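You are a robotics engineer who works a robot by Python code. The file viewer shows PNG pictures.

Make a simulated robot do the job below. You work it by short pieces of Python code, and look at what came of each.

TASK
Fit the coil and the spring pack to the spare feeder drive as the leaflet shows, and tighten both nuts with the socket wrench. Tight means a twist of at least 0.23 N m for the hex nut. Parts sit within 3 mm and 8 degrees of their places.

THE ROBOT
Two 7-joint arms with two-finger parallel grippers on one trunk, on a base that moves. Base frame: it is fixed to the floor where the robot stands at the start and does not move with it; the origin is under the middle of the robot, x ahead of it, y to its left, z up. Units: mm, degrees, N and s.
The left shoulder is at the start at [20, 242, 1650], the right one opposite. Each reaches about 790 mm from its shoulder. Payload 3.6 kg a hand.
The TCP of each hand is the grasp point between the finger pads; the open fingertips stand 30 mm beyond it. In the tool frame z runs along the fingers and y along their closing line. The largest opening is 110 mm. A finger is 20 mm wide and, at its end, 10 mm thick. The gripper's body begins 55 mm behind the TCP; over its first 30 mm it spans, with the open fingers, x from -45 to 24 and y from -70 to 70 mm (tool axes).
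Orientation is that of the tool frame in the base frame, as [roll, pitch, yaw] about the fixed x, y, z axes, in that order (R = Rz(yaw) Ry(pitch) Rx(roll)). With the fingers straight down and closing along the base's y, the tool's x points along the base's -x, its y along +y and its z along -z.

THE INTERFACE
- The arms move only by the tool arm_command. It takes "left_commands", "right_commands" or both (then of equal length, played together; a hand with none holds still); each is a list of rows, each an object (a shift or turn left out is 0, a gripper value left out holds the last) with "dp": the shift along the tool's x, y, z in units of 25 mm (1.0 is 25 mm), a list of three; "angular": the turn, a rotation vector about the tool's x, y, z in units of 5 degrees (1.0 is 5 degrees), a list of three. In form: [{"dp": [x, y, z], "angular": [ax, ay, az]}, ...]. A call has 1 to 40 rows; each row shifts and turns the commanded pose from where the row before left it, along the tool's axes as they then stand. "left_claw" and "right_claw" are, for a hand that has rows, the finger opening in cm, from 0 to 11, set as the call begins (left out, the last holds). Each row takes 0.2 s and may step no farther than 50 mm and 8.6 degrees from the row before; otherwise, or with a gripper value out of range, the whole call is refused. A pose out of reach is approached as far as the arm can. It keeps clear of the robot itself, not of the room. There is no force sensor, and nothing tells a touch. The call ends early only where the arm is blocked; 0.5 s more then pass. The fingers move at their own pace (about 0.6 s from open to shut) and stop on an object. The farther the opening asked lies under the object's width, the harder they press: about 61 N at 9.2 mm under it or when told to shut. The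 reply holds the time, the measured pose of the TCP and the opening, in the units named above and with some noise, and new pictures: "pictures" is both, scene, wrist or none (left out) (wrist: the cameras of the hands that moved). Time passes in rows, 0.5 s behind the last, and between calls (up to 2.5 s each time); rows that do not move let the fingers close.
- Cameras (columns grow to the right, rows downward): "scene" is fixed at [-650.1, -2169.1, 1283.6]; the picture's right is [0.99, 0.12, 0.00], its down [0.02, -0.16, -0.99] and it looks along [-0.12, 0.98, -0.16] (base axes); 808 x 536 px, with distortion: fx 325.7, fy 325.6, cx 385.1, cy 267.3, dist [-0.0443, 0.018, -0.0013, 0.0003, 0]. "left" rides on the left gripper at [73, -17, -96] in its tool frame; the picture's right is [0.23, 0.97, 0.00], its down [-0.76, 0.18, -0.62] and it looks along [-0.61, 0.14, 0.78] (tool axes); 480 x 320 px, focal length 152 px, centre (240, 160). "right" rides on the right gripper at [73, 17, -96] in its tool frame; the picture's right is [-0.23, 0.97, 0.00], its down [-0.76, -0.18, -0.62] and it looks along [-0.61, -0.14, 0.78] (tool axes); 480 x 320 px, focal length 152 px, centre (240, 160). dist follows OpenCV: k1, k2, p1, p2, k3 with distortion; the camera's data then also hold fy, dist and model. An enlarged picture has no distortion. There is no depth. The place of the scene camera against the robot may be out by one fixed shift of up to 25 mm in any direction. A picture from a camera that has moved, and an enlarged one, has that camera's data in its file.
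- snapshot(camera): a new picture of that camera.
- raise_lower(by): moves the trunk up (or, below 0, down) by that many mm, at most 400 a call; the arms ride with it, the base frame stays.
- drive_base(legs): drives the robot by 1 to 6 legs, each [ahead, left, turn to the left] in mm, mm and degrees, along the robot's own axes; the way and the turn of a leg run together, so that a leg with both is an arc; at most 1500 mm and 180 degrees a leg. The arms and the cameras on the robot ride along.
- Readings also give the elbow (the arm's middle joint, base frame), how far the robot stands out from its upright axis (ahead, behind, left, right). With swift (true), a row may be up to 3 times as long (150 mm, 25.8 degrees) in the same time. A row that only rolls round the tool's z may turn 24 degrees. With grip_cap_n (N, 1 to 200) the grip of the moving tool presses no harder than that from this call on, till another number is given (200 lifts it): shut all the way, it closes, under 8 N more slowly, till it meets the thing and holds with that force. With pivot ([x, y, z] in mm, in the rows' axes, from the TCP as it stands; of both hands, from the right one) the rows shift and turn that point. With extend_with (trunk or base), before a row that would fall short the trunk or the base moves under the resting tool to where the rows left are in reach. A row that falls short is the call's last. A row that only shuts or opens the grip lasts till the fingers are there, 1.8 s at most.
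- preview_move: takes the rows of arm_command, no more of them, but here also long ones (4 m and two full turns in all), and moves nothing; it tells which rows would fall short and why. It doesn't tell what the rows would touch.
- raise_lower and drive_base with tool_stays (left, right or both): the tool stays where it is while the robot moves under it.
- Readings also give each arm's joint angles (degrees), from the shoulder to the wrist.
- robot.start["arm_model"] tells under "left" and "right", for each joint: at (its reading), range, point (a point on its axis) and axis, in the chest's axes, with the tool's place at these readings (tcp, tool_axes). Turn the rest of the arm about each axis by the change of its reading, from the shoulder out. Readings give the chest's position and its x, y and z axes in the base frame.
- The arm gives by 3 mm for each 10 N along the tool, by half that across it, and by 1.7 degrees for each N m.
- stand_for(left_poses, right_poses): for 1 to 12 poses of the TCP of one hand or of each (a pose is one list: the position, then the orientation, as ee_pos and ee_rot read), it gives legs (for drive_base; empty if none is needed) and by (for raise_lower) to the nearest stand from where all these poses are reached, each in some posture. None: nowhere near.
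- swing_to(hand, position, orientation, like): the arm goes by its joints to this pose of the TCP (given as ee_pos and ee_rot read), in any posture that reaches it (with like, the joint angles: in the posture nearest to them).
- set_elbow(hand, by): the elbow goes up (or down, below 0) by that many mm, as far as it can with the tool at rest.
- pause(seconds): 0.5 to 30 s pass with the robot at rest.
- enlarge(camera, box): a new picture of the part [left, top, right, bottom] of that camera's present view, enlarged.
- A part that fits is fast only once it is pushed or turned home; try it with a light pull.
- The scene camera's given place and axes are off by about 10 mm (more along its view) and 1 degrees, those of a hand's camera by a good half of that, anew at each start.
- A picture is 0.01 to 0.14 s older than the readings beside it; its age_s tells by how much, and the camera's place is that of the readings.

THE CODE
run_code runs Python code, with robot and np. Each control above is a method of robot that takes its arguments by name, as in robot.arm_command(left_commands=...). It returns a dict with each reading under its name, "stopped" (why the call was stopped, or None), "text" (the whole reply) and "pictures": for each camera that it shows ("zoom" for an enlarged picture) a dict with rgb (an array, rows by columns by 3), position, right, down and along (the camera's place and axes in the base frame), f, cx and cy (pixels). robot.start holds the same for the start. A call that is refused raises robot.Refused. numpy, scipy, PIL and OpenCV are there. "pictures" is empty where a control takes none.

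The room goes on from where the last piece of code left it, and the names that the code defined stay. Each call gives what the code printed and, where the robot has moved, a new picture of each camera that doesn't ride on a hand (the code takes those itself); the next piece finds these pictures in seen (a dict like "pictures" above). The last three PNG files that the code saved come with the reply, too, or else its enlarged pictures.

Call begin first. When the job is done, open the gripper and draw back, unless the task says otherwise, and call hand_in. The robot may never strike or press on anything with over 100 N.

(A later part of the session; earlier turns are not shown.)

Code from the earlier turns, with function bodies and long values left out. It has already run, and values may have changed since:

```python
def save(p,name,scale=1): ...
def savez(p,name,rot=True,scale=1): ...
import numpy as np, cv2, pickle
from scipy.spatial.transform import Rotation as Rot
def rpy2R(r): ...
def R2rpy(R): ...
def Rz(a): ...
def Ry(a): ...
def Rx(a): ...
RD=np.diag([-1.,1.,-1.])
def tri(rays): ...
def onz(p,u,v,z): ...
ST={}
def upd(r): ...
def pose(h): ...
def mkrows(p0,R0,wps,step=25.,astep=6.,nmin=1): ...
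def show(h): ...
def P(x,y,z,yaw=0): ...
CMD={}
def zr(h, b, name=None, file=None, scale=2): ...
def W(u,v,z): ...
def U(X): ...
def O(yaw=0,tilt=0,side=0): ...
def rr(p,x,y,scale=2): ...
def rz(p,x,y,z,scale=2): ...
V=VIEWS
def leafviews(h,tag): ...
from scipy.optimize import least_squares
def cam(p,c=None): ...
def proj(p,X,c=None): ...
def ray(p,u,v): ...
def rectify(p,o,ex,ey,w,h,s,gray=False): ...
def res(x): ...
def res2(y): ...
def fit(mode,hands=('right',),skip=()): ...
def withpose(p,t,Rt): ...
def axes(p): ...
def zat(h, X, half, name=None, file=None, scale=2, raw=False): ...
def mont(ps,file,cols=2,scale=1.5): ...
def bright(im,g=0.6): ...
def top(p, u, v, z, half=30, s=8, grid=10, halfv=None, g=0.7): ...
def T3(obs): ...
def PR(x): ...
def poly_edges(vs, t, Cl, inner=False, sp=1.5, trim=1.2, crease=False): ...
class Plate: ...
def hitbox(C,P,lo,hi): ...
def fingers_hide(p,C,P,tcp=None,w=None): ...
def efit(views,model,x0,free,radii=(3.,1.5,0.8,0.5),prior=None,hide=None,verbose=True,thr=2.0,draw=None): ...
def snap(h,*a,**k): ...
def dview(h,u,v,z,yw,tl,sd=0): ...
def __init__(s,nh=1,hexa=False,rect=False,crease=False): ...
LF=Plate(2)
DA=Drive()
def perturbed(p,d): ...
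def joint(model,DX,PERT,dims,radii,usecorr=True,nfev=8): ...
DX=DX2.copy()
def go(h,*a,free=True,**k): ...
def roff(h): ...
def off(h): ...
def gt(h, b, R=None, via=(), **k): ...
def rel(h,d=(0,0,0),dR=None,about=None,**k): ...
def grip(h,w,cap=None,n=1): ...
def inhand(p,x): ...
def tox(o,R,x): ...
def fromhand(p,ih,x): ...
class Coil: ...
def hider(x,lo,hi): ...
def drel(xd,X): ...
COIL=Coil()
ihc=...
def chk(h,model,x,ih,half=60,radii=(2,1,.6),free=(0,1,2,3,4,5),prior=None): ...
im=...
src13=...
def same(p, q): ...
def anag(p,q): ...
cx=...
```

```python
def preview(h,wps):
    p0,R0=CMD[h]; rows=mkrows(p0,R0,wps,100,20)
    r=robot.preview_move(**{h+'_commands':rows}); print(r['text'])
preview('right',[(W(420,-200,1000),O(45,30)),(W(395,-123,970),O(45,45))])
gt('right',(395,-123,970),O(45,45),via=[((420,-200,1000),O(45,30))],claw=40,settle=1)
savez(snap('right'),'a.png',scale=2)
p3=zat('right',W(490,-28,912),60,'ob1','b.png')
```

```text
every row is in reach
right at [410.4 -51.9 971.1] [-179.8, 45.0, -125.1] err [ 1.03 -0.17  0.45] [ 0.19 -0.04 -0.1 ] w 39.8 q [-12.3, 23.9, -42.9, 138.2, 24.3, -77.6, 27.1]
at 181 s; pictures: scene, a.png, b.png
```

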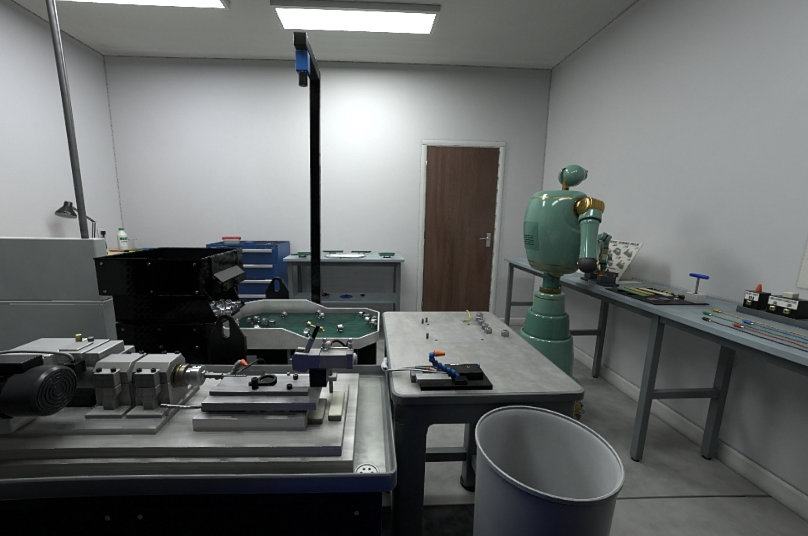

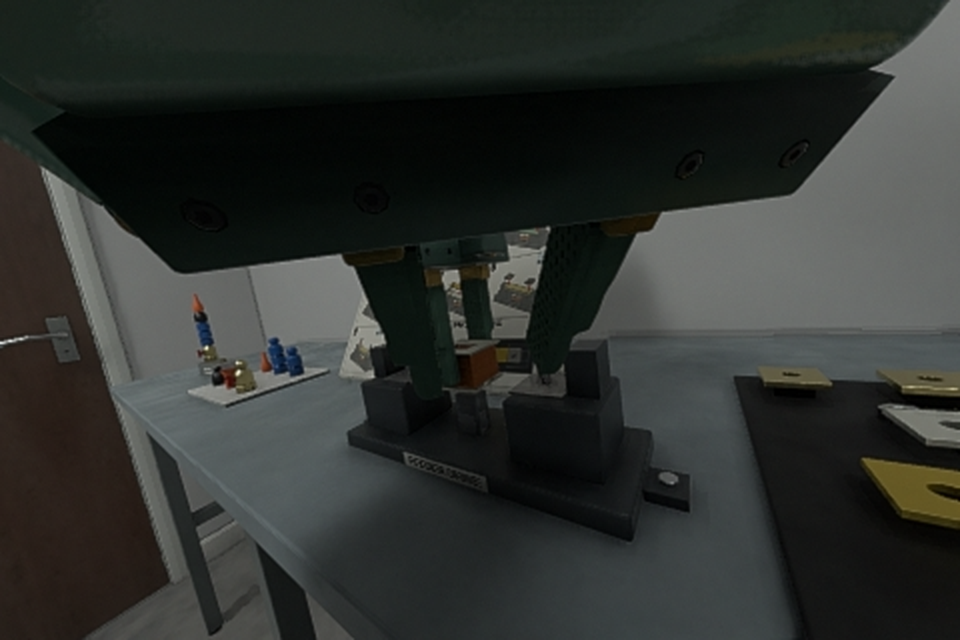

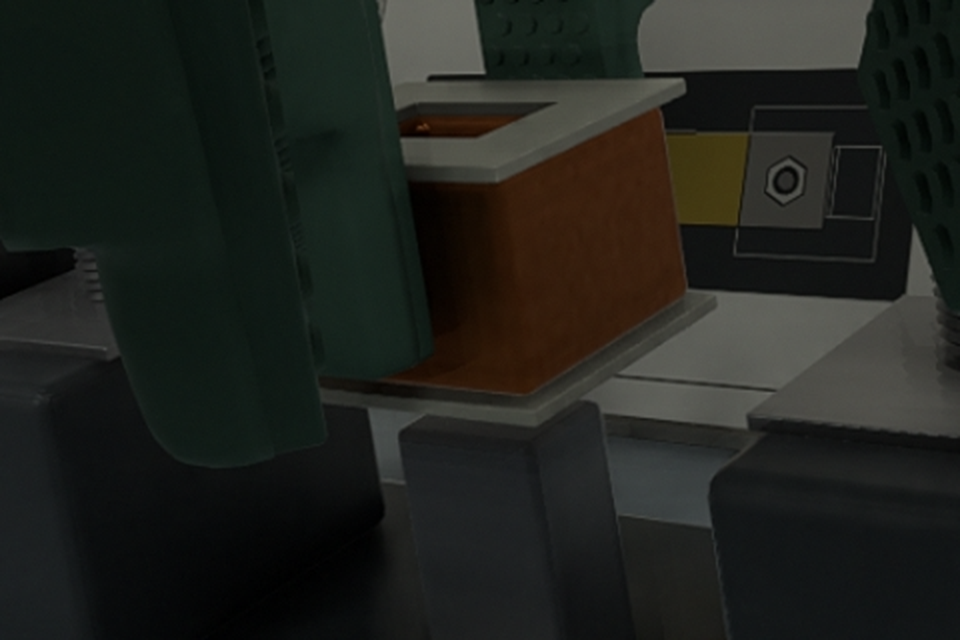

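```python
dr=[]
hc=hider(cx,[-32,-24,-31],[32,24,60])
xd3=efit([p3],Drive(('core',)),DX,[0,1,2],radii=(2,1.2,.6),thr=1.0,hide=hc,draw=dr,prior={0:1,1:1,2:1})
print(U(cam(p3)[0]),ST['right_elbow'])
obs=[((-20,-23,-27.75),(537,417)),((20,-23,-27.75),(717,301)),((-20,-23,-.75),(498,175)),((20,-23,-.75),(686,87))]
def f(y):
    x=cx.copy(); x[0]=xd3[0]+0.1; x[1]=y[0]; x[2]=y[1]; x[4]=y[2]; o,R=PR(x)
    return np.concatenate([proj(p3,o+R@np.array(a))-(np.array([480,320])-np.array(b)/2) for a,b in obs])
s=least_squares(f,[cx[1],cx[2],0]); print(s.x,s.fun); print('bottom dv',s.x[0]+28.5*np.radians(s.x[2])-xd3[1])
mont(dr,'a.png',1,1)
```

```text
[493.98 -25.35 911.1   -0.24   0.     0.  ] n [58] med 0.06
[ 305.09 -183.93  985.99] [190.1, -402.3, 1032.3]
[-24.75 934.76  -0.45] [-0.82  2.36  0.42  3.71 -0.74 -3.62  0.83 -2.01]
bottom dv 0.37708798344102235
at 181 s; pictures: a.png
```

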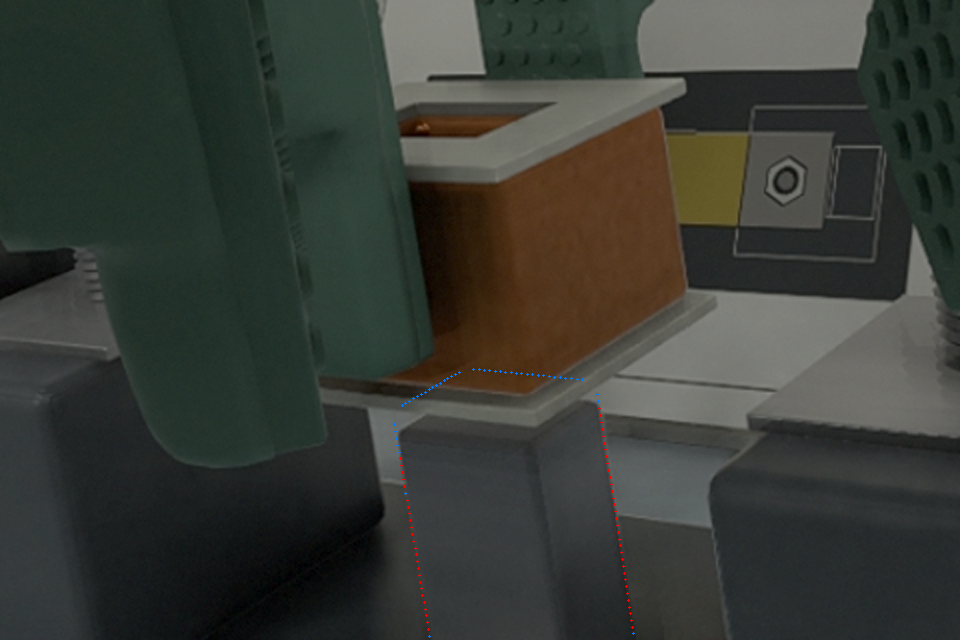

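```python
dr=[]
xd3=efit([p3],Drive(('core',)),DX,[1],radii=(2,1.2,.6),thr=1.0,hide=hc,draw=dr)
s=least_squares(f,[cx[1],cx[2],0]); print(s.x,s.fun); print('bottom dv',s.x[0]+28.5*np.radians(s.x[2])-xd3[1])
mont(dr,'a.png',1,1)
```

```text
[490.18 -28.24 911.1   -0.24   0.     0.  ] n [46] med 0.10
[-27.58 936.19  -0.17] [ 0.15  0.57 -0.42  3.28  0.21 -2.9  -0.16 -0.49]
bottom dv 0.5730845493346131
at 181 s; pictures: a.png
```

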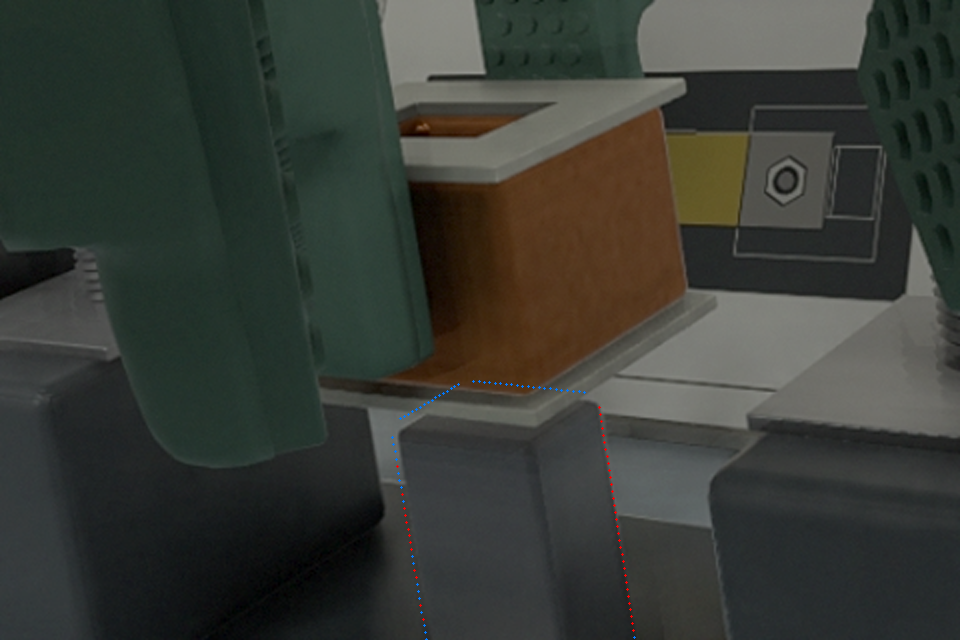

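```python
src14=r'''
def track(p,q,box):
    # shift (px, rotated 2x picture) of the patch box from p to q
    a=cv2.cvtColor(np.ascontiguousarray(np.rot90(same(p,q),2)),cv2.COLOR_RGB2GRAY); b=cv2.cvtColor(np.ascontiguousarray(np.rot90(q['rgb'],2)),cv2.COLOR_RGB2GRAY)
    x0,y0,x1,y1=[int(v/2) for v in box]
    m=cv2.matchTemplate(b,a[y0:y1,x0:x1],cv2.TM_CCOEFF_NORMED); j,i=np.unravel_index(m.argmax(),m.shape)
    def sub(l,c,r): return 0.5*(l-r)/(l-2*c+r)
    dx=sub(*m[j,i-1:i+2]) if 0<i<m.shape[1]-1 else 0; dy=sub(*m[j-1:j+2,i]) if 0<j<m.shape[0]-1 else 0
    return np.array([(i+dx-x0)*2,(j+dy-y0)*2,m.max()])
def again(p,name=None):
    k=p['f']/152.3; H,Wd=p['rgb'].shape[:2]
    x0=240-p['cx']/k; y0=160-p['cy']/k
    return snap(p['hand'],name,[max(0,x0),max(0,y0),min(480,x0+Wd/k),min(320,y0+H/k)])
'''
open('h14.py','w').write(src14); exec(src14)
ims=[]
tot=0
for d in [(-0.2,-0.9,-8),(0,0,-2),(0,0,-2),(0,0,-2)]:
    rel('left',d,step=4,quiet=True,free=False); tot+=d[2]
    q=again(p3); s_=track(p3,q,(440,120,620,260)); ims.append(bright(np.rot90(q['rgb'],2)))
    print(tot,'moved px',s_,'mm down',s_[1]/2/q['f']*235/0.95,U(pose('left')[0]),ST['left_ee_rot'])
mont(ims,'a.png')
```

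```text
-8 moved px [ 7.91 69.7   0.97] mm down 8.669707218318598 [488.29 -28.93 938.  ] [179.8, -0.1, 99.8]
-10 moved px [13.55 83.82  0.96] mm down 10.426815471008654 [489.23 -28.79 936.7 ] [179.7, -0.1, 99.8]
-12 moved px [ 17.32 101.75   0.95] mm down 12.657303004491316 [489.75 -29.29 933.1 ] [179.8, -0.1, 99.8]
-14 moved px [ 18.07 109.87   0.95] mm down 13.667501889888298 [488.79 -30.14 932.6 ] [179.7, -0.1, 99.8]
at 183 s; pictures: scene, a.png
```

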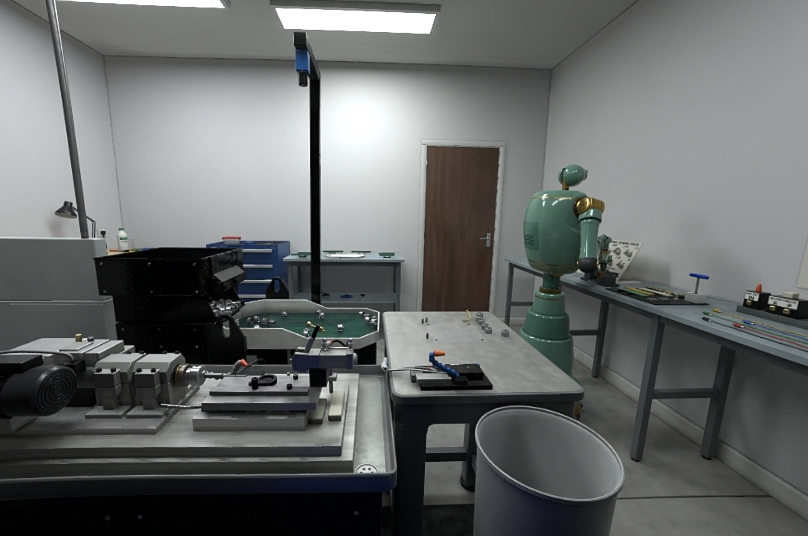

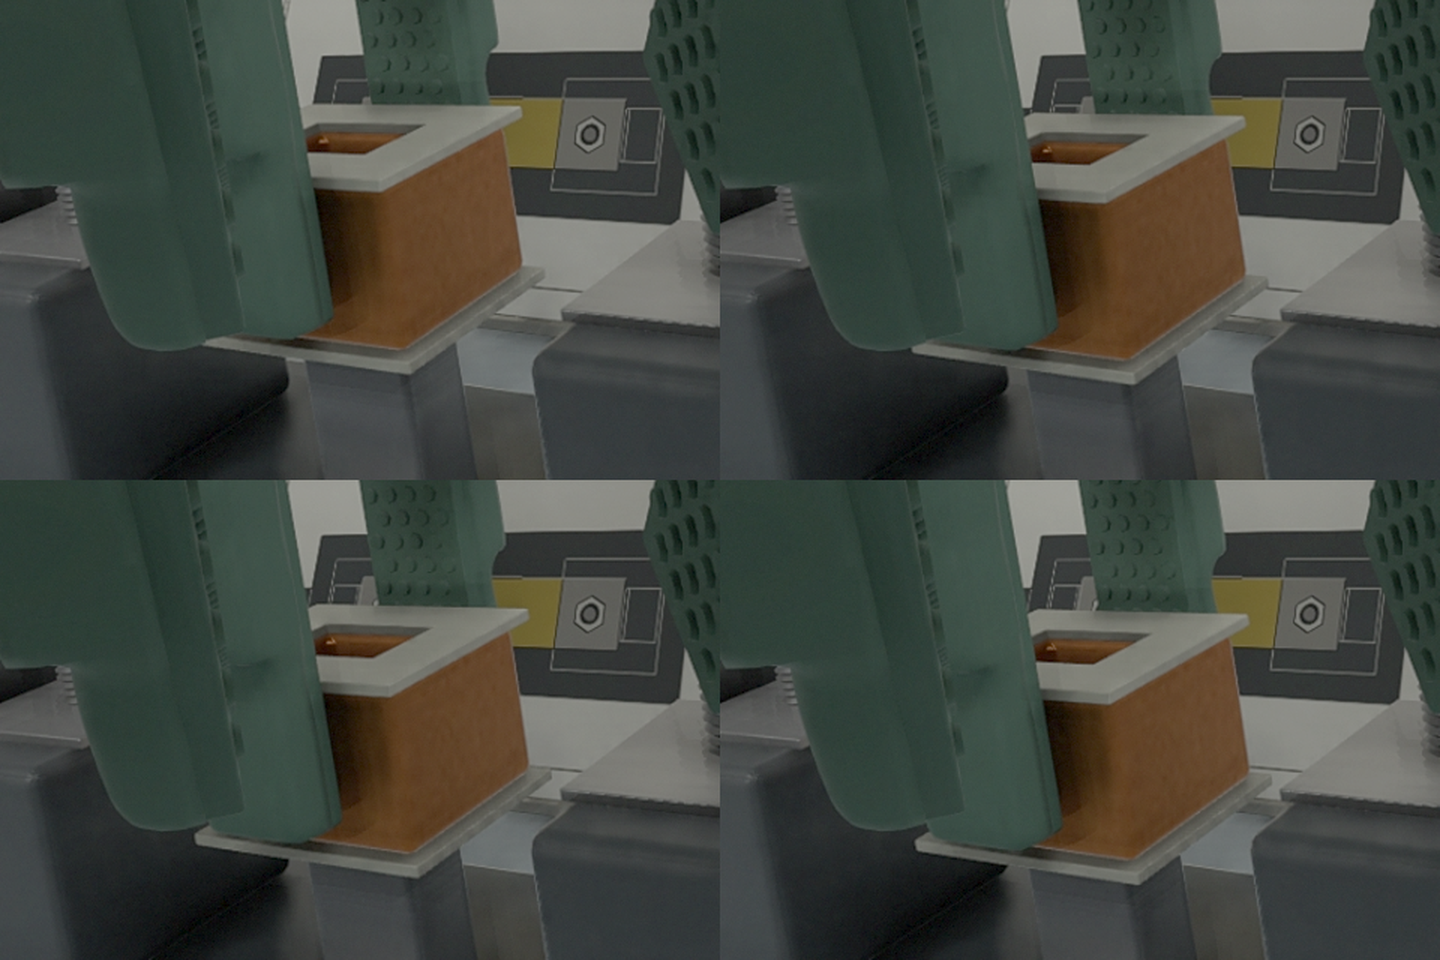

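```python
ims=[]
for d in [(0,0,-3),(0,0,-3)]:
    rel('left',d,step=3,quiet=True,free=False); tot+=d[2]
    q=again(p3); s_=track(p3,q,(440,120,620,260)); ims.append(bright(np.rot90(q['rgb'],2)))
    dn=s_[1]/2/q['f']*235/0.95
    print(tot,'moved px',s_,'mm down',dn,U(pose('left')[0]),ST['left_ee_rot'])
    if dn<-tot-2: break
p=again(V['co9']); mont(ims,'a.png'); mont([anag(V['co9'],p)],'b.png',1,1)
```

```text
-17 moved px [ 26.82 136.75   0.93] mm down 17.010517255385725 [489.57 -29.16 929.1 ] [179.6, -0.1, 99.8]
-20 moved px [ 24.39 162.54   0.92] mm down 20.218957392842803 [489.95 -29.32 925.2 ] [179.6, 0.0, 99.7]
at 184 s; pictures: scene, a.png, b.png
```

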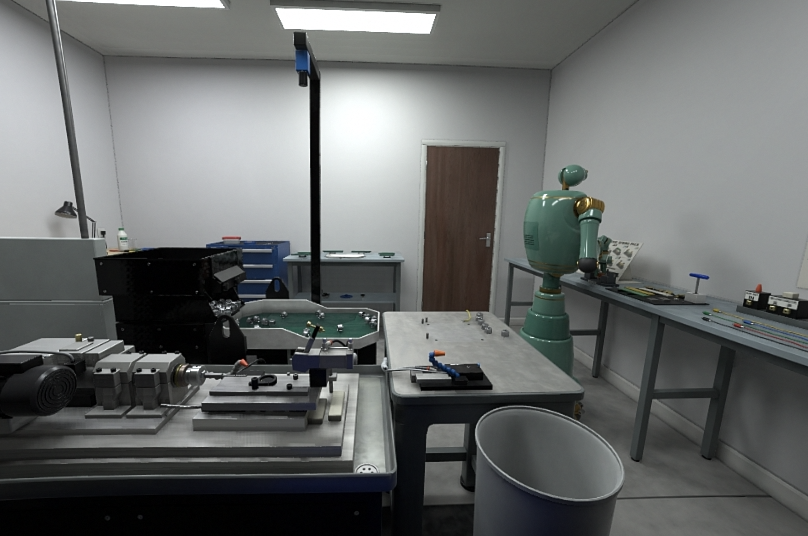

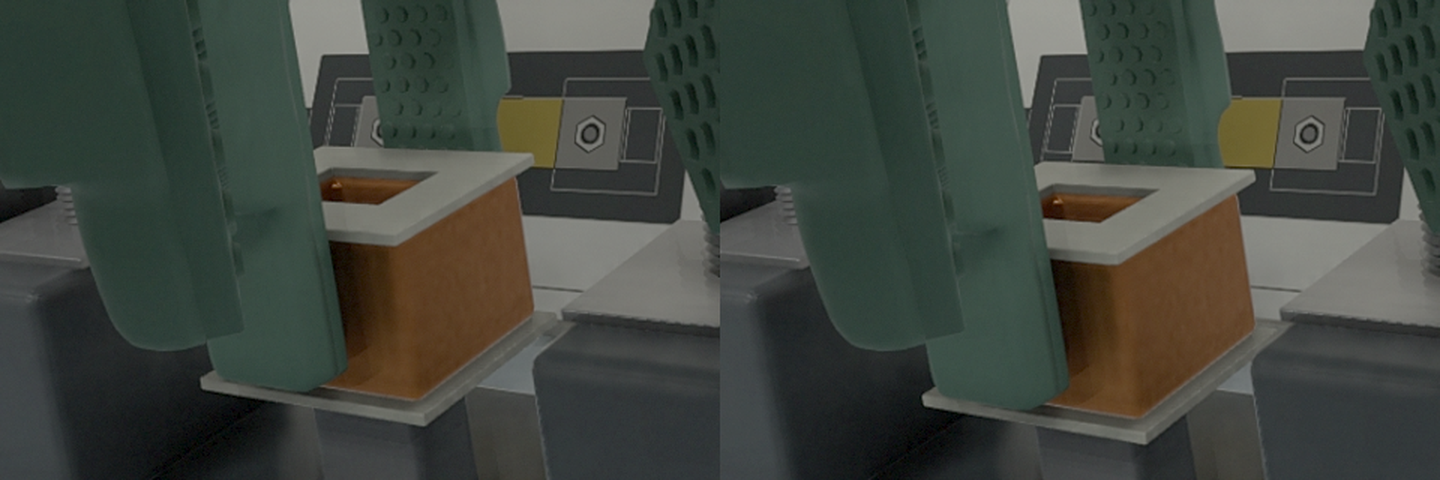

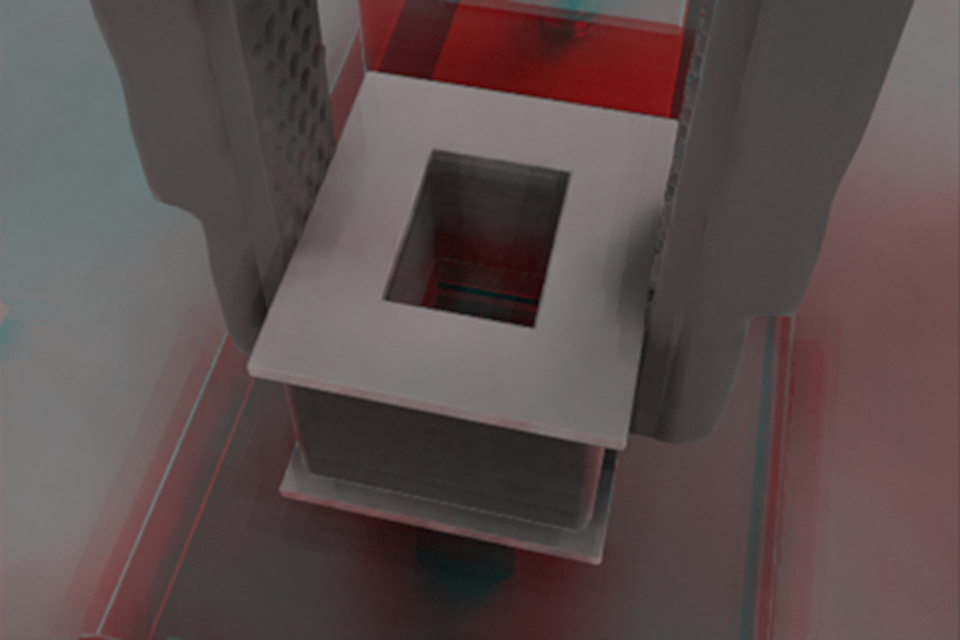

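```python
rel('left',(0,0,-18),step=4,quiet=True,free=False); tot-=18
p4=zat('right',W(490,-28,880),50,'ob2','a.png'); ims=[]
print(U(pose('left')[0]),ST['left_ee_rot'])
```

```text
[488.09 -27.78 908.9 ] [179.7, 0.0, 99.8]
at 186 s; pictures: scene, a.png
```

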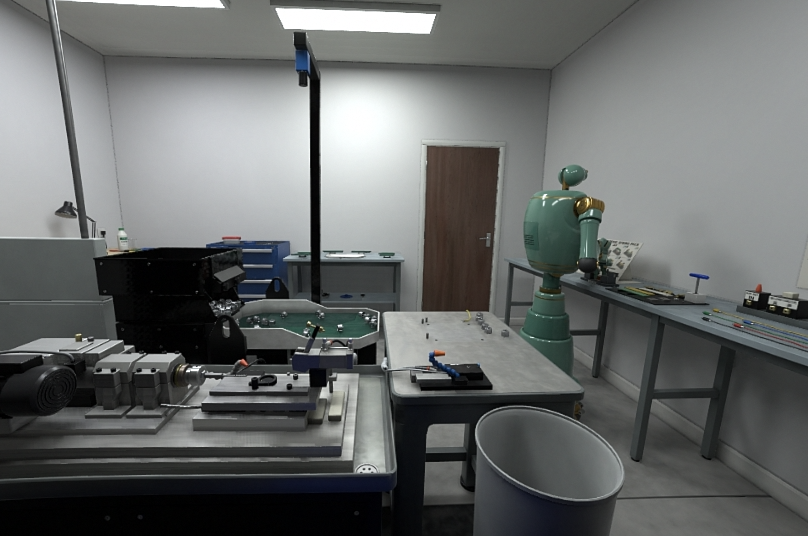

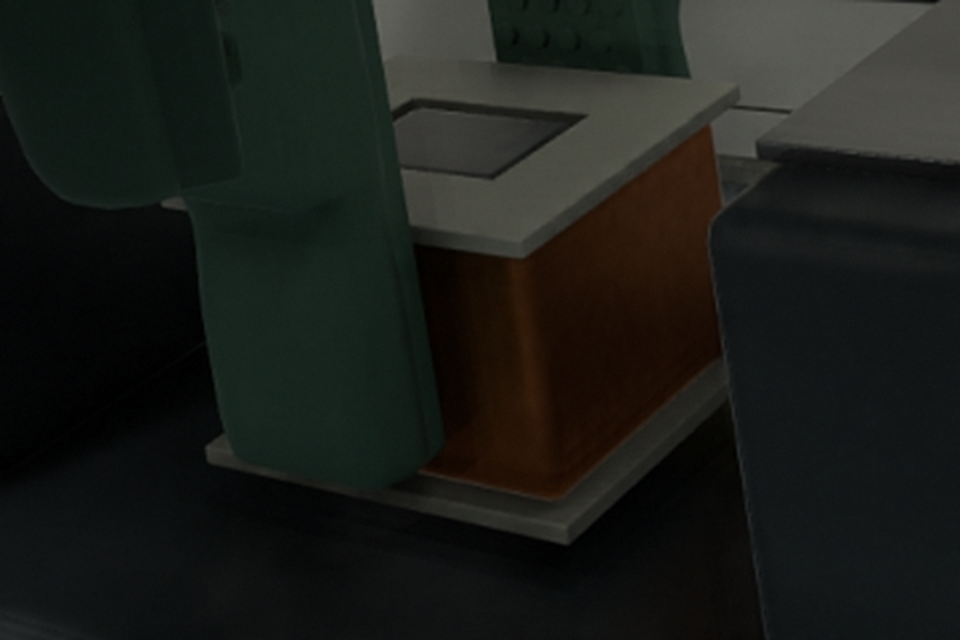

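```python
t2=0
for i in range(8):
    rel('left',(0,0,-1.5),quiet=True,free=False); t2+=1.5
    q=again(p4); s_=track(p4,q,(480,440,660,560)); dn=s_[1]/2/q['f']*240/0.89
    print(t2,'mm down %.1f'%dn,s_,U(pose('left')[0]))
    if dn<t2-1.3: break
savez(q,'a.png',scale=2)
```

```text
1.5 mm down 2.2 [ 1.66 19.78  0.98] [489.41 -29.53 907.  ]
3.0 mm down 3.3 [ 2.76 29.9   0.96] [489.15 -29.28 905.  ]
4.5 mm down 4.9 [ 4.85 44.28  0.87] [489.4  -30.14 903.4 ]
6.0 mm down 5.1 [ 6.55 45.54  0.88] [489.38 -30.24 903.3 ]
7.5 mm down 4.9 [ 7.24 43.81  0.87] [489.38 -30.24 903.3 ]
at 188 s; pictures: scene, a.png
```

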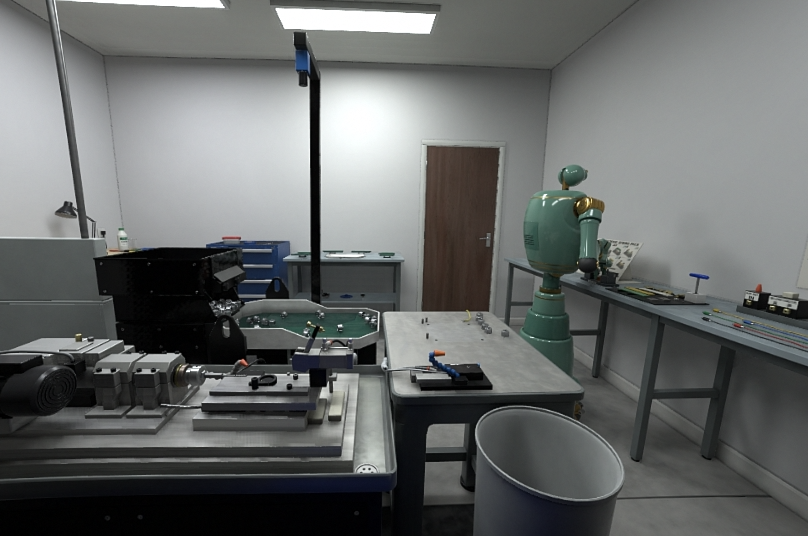

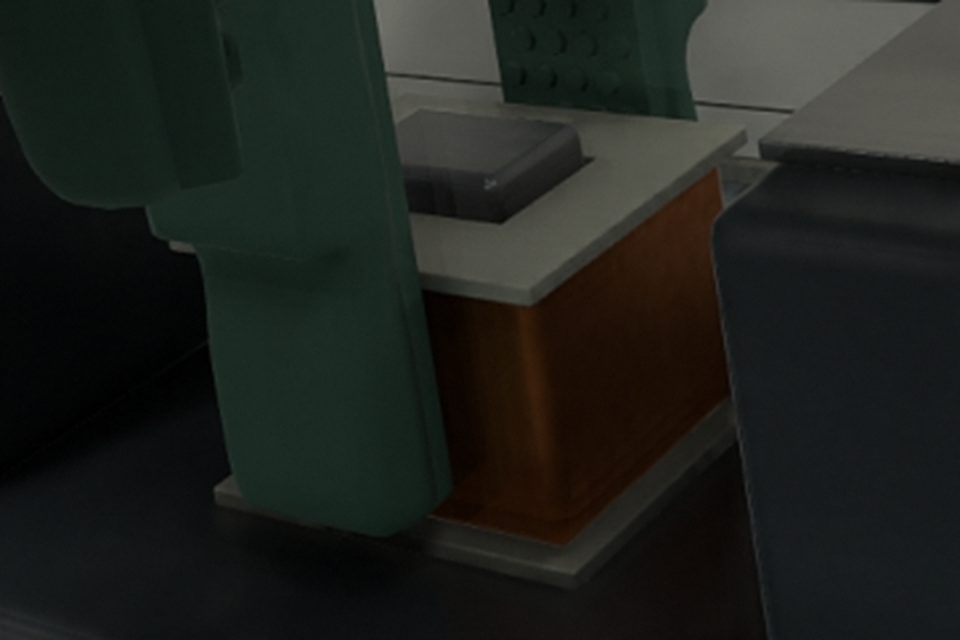

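```python
rel('left',(0,0,2),quiet=True,free=False)
grip('left',56)
rel('left',(0,0,115),step=20)
savez(zat('right',W(490,-28,885),60),'a.png',scale=2)
gt('left',(480,240,1020),O(-40,0),claw=110)
gt('right',(420,-200,1010),O(45,30))
gt('right',(447,-365,960),O(90,0),via=[((450,-300,1010),O(70,10))],claw=60,settle=1)
print(ST['right_elbow'])
savez(snap('right','x'),'b.png',scale=2)
```

```text
left w 56.5 pos [488.09 -29.5  902.7 ] t 189.1
left at [ 486.5   56.5 1017.1] [179.9, 0.0, 99.8] err [0.08 1.68 0.23] [-0.02  0.04 -0.08] w 56.5 q [59.2, 21.3, -74.6, 111.6, 106.7, -128.2, 38.4]
left at [ 432.1  321.  1021.1] [179.8, 0.1, 149.8] err [1.95 1.84 1.64] [ 0.09 -0.05 -0.28] w 110.2 q [45.5, 68.9, -57.8, 123.7, 103.4, -106.3, 44.0]
!! ['right hand out of reach, approached as far as the arm can: row 4 (row 4: joint 4 at its end (1 is at the shoulder); short by 21.0 mm and 3.0 degrees)']
right at [ 440.3 -106.4  999.1] [-179.9, 33.6, -125.1] err [ -7.05  16.83 -11.53] [ 3.15 -2.08 -0.04] w 39.8 q [-4.8, 25.7, -32.4, 143.9, 51.5, -106.0, 36.2]
right at [ 502.8 -281.8  962.1] [179.7, 0.0, -79.8] err [-0.79  0.03  2.1 ] [-0.05  0.3   0.2 ] w 59.6 q [9.4, 47.7, -24.7, 126.0, 94.2, -129.6, -0.6]
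[316.8, -496.6, 1104.5]
at 197 s; pictures: scene, a.png, b.png
```

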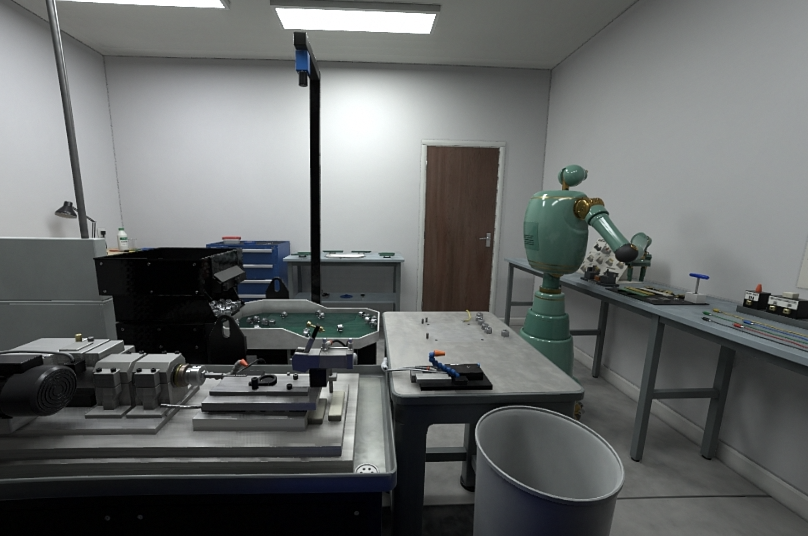

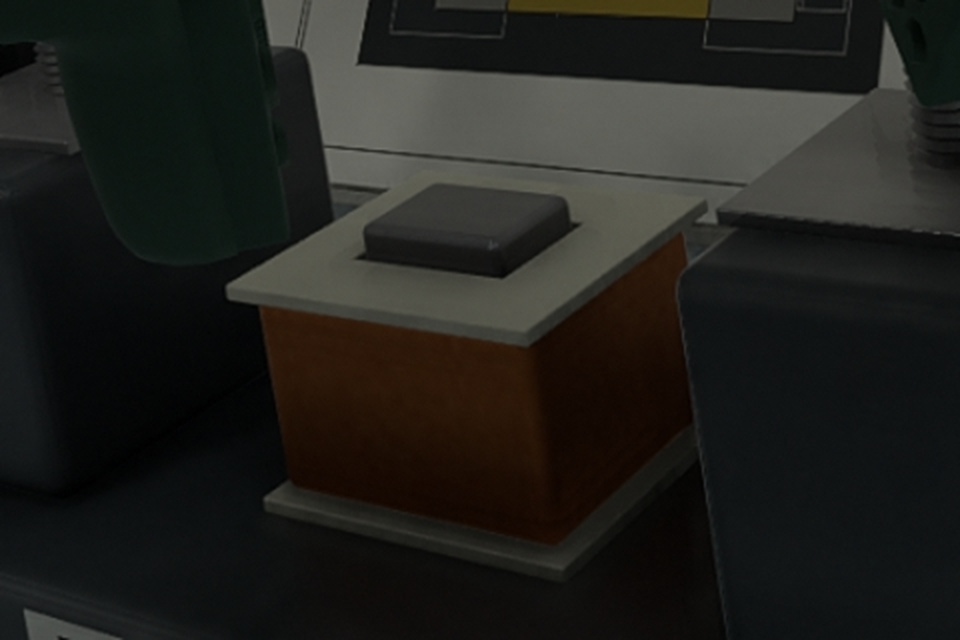

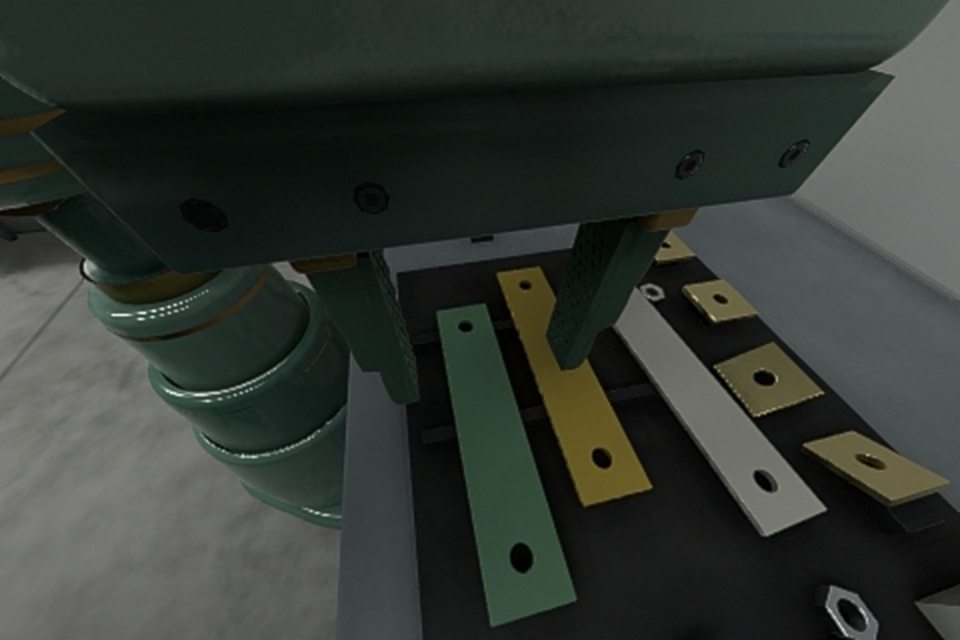

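```python
DX[17]=-44
p=zat('right',W(447,-365,870),150,'g0')
dr=[]
LX0=np.array([447,-364.5,872,-0.24,0,0,38,174,3.5,10.8,136])
gr=efit([p],LF,LX0,[0,1,2,3],draw=dr); print(inhand(p,gr))
gr2=efit([p],LF,gr,[0,1,2,3,4,5,6,7,8,9],radii=(1,.6))
mont(dr,'a.png',1,1)
mont([top(V['x'],530,-370,868,135,4,20,halfv=150,g=0.5)],'b.png',1,1)
```

```text
[ 448.07 -364.35  872.78   -0.27    0.      0.  ] n [150] med 0.11
(array([-0.52, -1.92, 89.11]), array([[ 0.01, -1.  , -0.  ],
       [-1.  , -0.01,  0.  ],
       [-0.  ,  0.  , -1.  ]]))
[ 448.13 -364.36  872.52   -0.23    0.48    0.16   38.31  172.81    3.72   10.93] n [155] med 0.04
at 197 s; pictures: a.png, b.png
```

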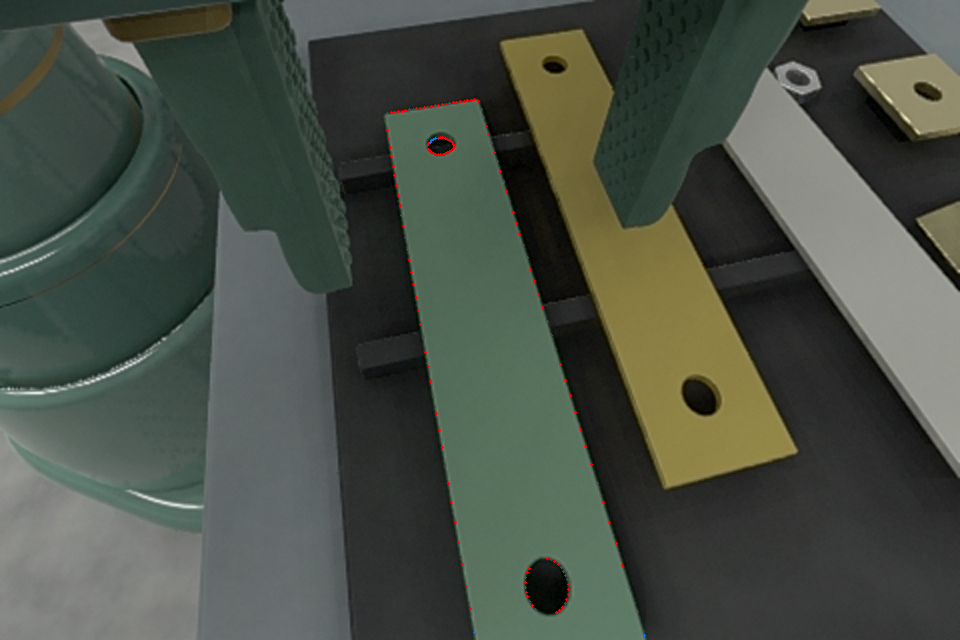

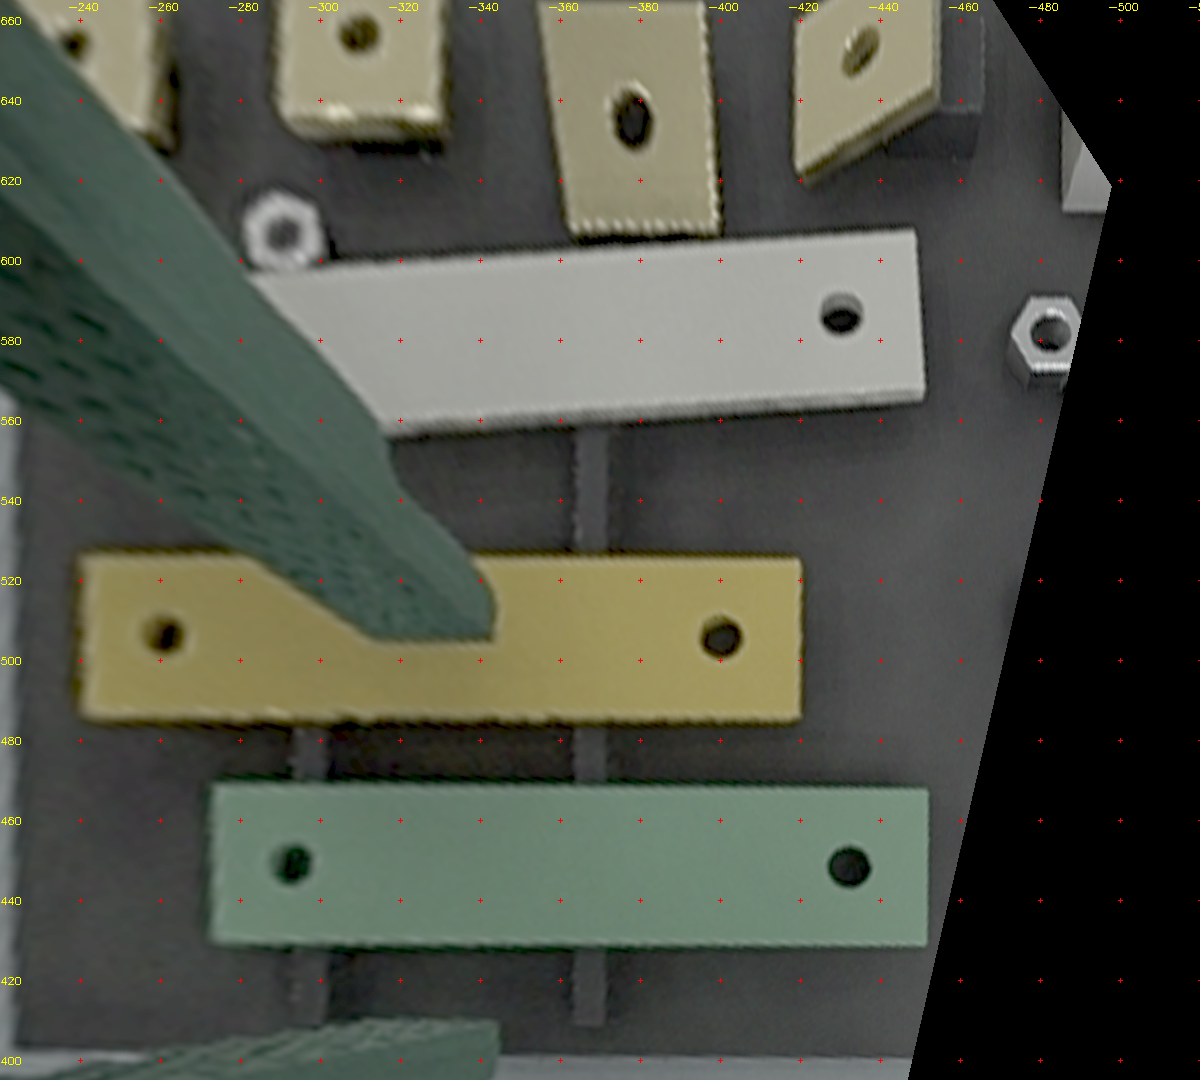

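```python
src15=r'''
def setlow(h,X):
    pass
def servo(h,p,target,Rt=None,**k):
    # move so that the TCP, as picture p knows it, comes to target (world)
    t,R0=p['tcp']; c,Rc=CMD[h]
    return go(h,c+(target-t),Rc if Rt is None else Rt@R0.T@Rc,**k)
def griptarget(x,yaw,local):
    o,R=PR(x); return o+R@np.array(local,float), R@Rz(yaw)@RD
'''
open('h15.py','w').write(src15); exec(src15)
tg,Rg=griptarget(gr,90,(0,-21,21.5)); print(U(tg))
servo('right',p,tg+[0,0,18],Rg,claw=47,step=15,settle=1)
p=zat('right',W(448,-375,872),130,'g1'); dr=[]
gr=efit([p],LF,gr,[0,1,2,3],draw=dr); print(inhand(p,gr))
tg,Rg=griptarget(gr,90,(0,-21,21.5))
servo('right',p,tg,Rg,step=6,settle=1)
p=zat('right',W(448,-375,872),130,'g2')
gr=efit([p],LF,gr,[0,1,2,3],draw=dr); print(inhand(p,gr))
mont(dr,'a.png',2,1)
```

```text
[ 447.97 -385.35  894.28]
right at [ 508.4 -302.1  910.2] [180.0, 0.1, -80.4] err [-0.13 -0.45 -0.18] [0.12 0.28 0.11] w 46.6 q [2.2, 43.7, -20.2, 118.3, 81.0, -119.5, -15.7]
[ 447.36 -363.99  872.39   -0.31    0.      0.  ] n [94] med 0.07
(array([-21.39,   0.98,  38.28]), array([[-0., -1., -0.],
       [-1.,  0.,  0.],
       [-0.,  0., -1.]]))
right at [ 507.6 -303.3  893.9] [180.0, 0.2, -80.4] err [ 0.09 -1.9   0.28] [0.26 0.32 0.06] w 46.6 q [1.3, 42.4, -20.7, 116.0, 77.3, -116.4, -18.7]
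[ 447.42 -365.02  871.91   -0.31    0.      0.  ] n [85] med 0.06
(array([-20.5 ,  -0.02,  22.21]), array([[-0., -1., -0.],
       [-1.,  0., -0.],
       [ 0.,  0., -1.]]))
at 199 s; pictures: scene, a.png
```

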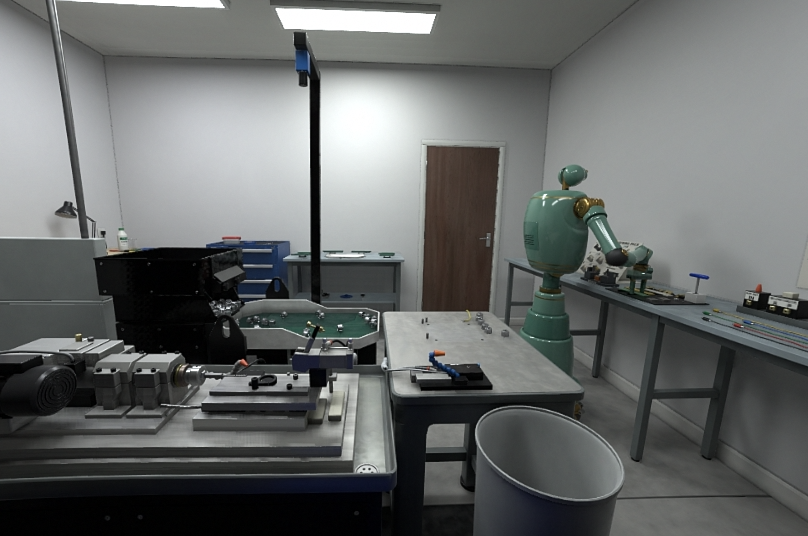

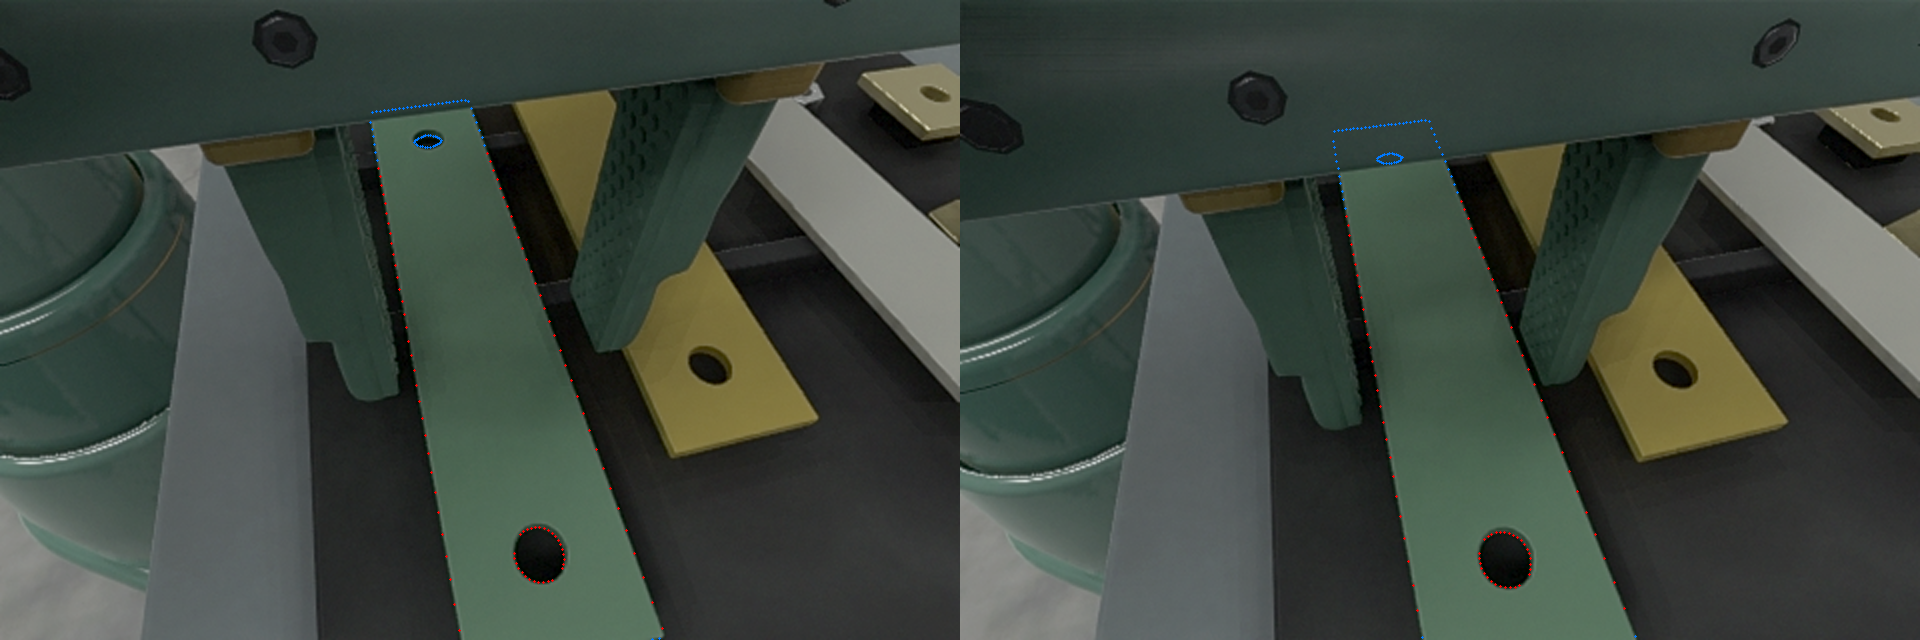

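```python
grip('right',29,cap=200,n=2)
p=zat('right',W(448,-385,872),100,'g3'); gr=efit([p],LF,gr,[0,1,2,3]); ih=inhand(p,gr); print(ih[0])
rel('right',(0,0,4),step=2,settle=1)
q=again(p,'g4'); g2=efit([q],LF,fromhand(q,ih,gr),[0,1,2,3,4,5],radii=(1.5,1,.6)); print(inhand(q,g2)[0])
mont([anag(p,q)],'a.png',1,1)
```

```text
right w 36.6 pos [ 447.32 -386.85  893.6 ] t 199.9
[ 447.25 -364.9   871.77   -0.56    0.      0.  ] n [58] med 0.05
[-20.67   0.19  22.21]
right at [ 506.6 -302.6  899. ] [180.0, 0.1, -80.4] err [-0.91 -1.2   1.38] [0.16 0.3  0.06] w 36.6 q [1.5, 42.8, -20.7, 116.7, 78.3, -117.1, -17.8]
[ 446.66 -364.69  876.92   -0.27    0.79   -0.16] n [58] med 0.03
[-20.68   0.41  21.57]
at 201 s; pictures: scene, a.png
```

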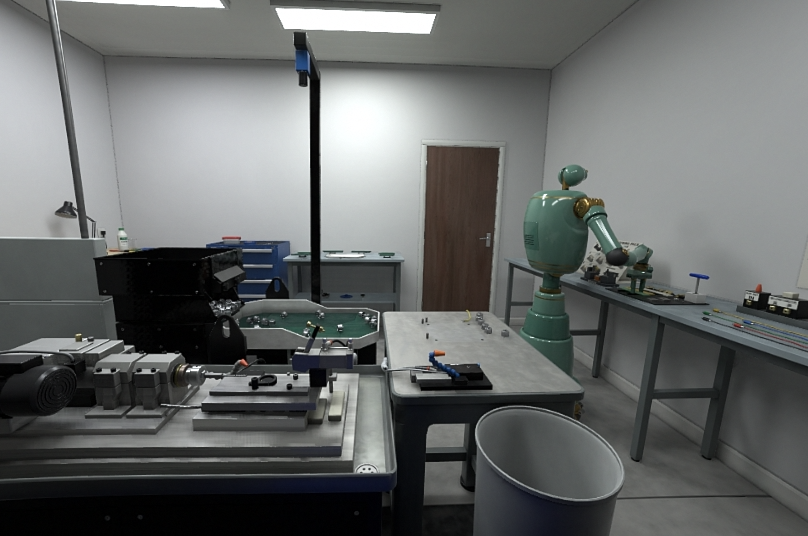

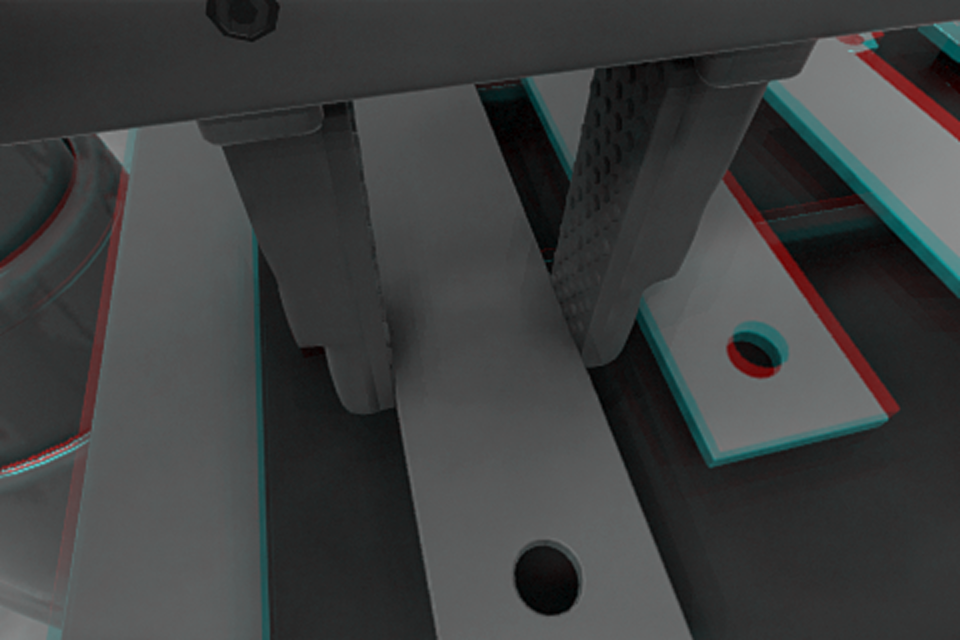

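```python
preview('left',[(W(505,160,995),O(-90,35))])
preview('right',[(W(447,-385,1000),O(90)),(W(490,-49,1000),O(90))])
```

```text
every row is in reach
every row is in reach
at 201 s; pictures: scene
```

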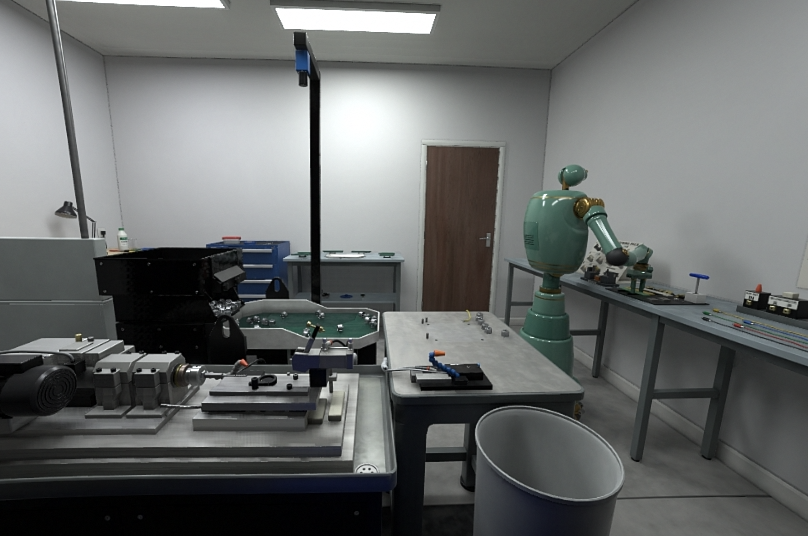

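```python
gt('left',(507,160,995),O(-90,35),claw=110,settle=1)
pL0=zat('left',W(490,40,935),55,'oL0')
rel('right',(0,0,100),step=10,quiet=True); print(ST['right_grip_width'])
gt('right',(490.2,-49.2,996),O(89.76),via=[((490,-200,1000),None)],step=15,settle=1)
p=zat('right',W(490,-80,965),75,'g5'); q=again(V['g4'])
mont([anag(V['g4'],q)],'a.png',1,1); savez(p,'b.png',scale=2)
pL=again(pL0,'oL1'); mont([pL0,pL],'c.png',2,2)
```

```text
left at [471.5 245.6 994.7] [-179.9, 35.1, 100.1] err [0.9  0.63 0.25] [-0.13  0.18 -0.06] w 110.2 q [31.6, 62.7, -46.8, 110.7, 113.3, -76.1, -37.5]
36.6
right at [491.8  36.4 996. ] [180.0, 0.2, -80.4] err [ 0.18 -0.95  0.93] [0.15 0.33 0.04] w 36.6 q [50.2, 4.5, -68.4, 98.0, 100.3, -138.4, 40.9]
at 211 s; pictures: scene, a.png, b.png, c.png
```

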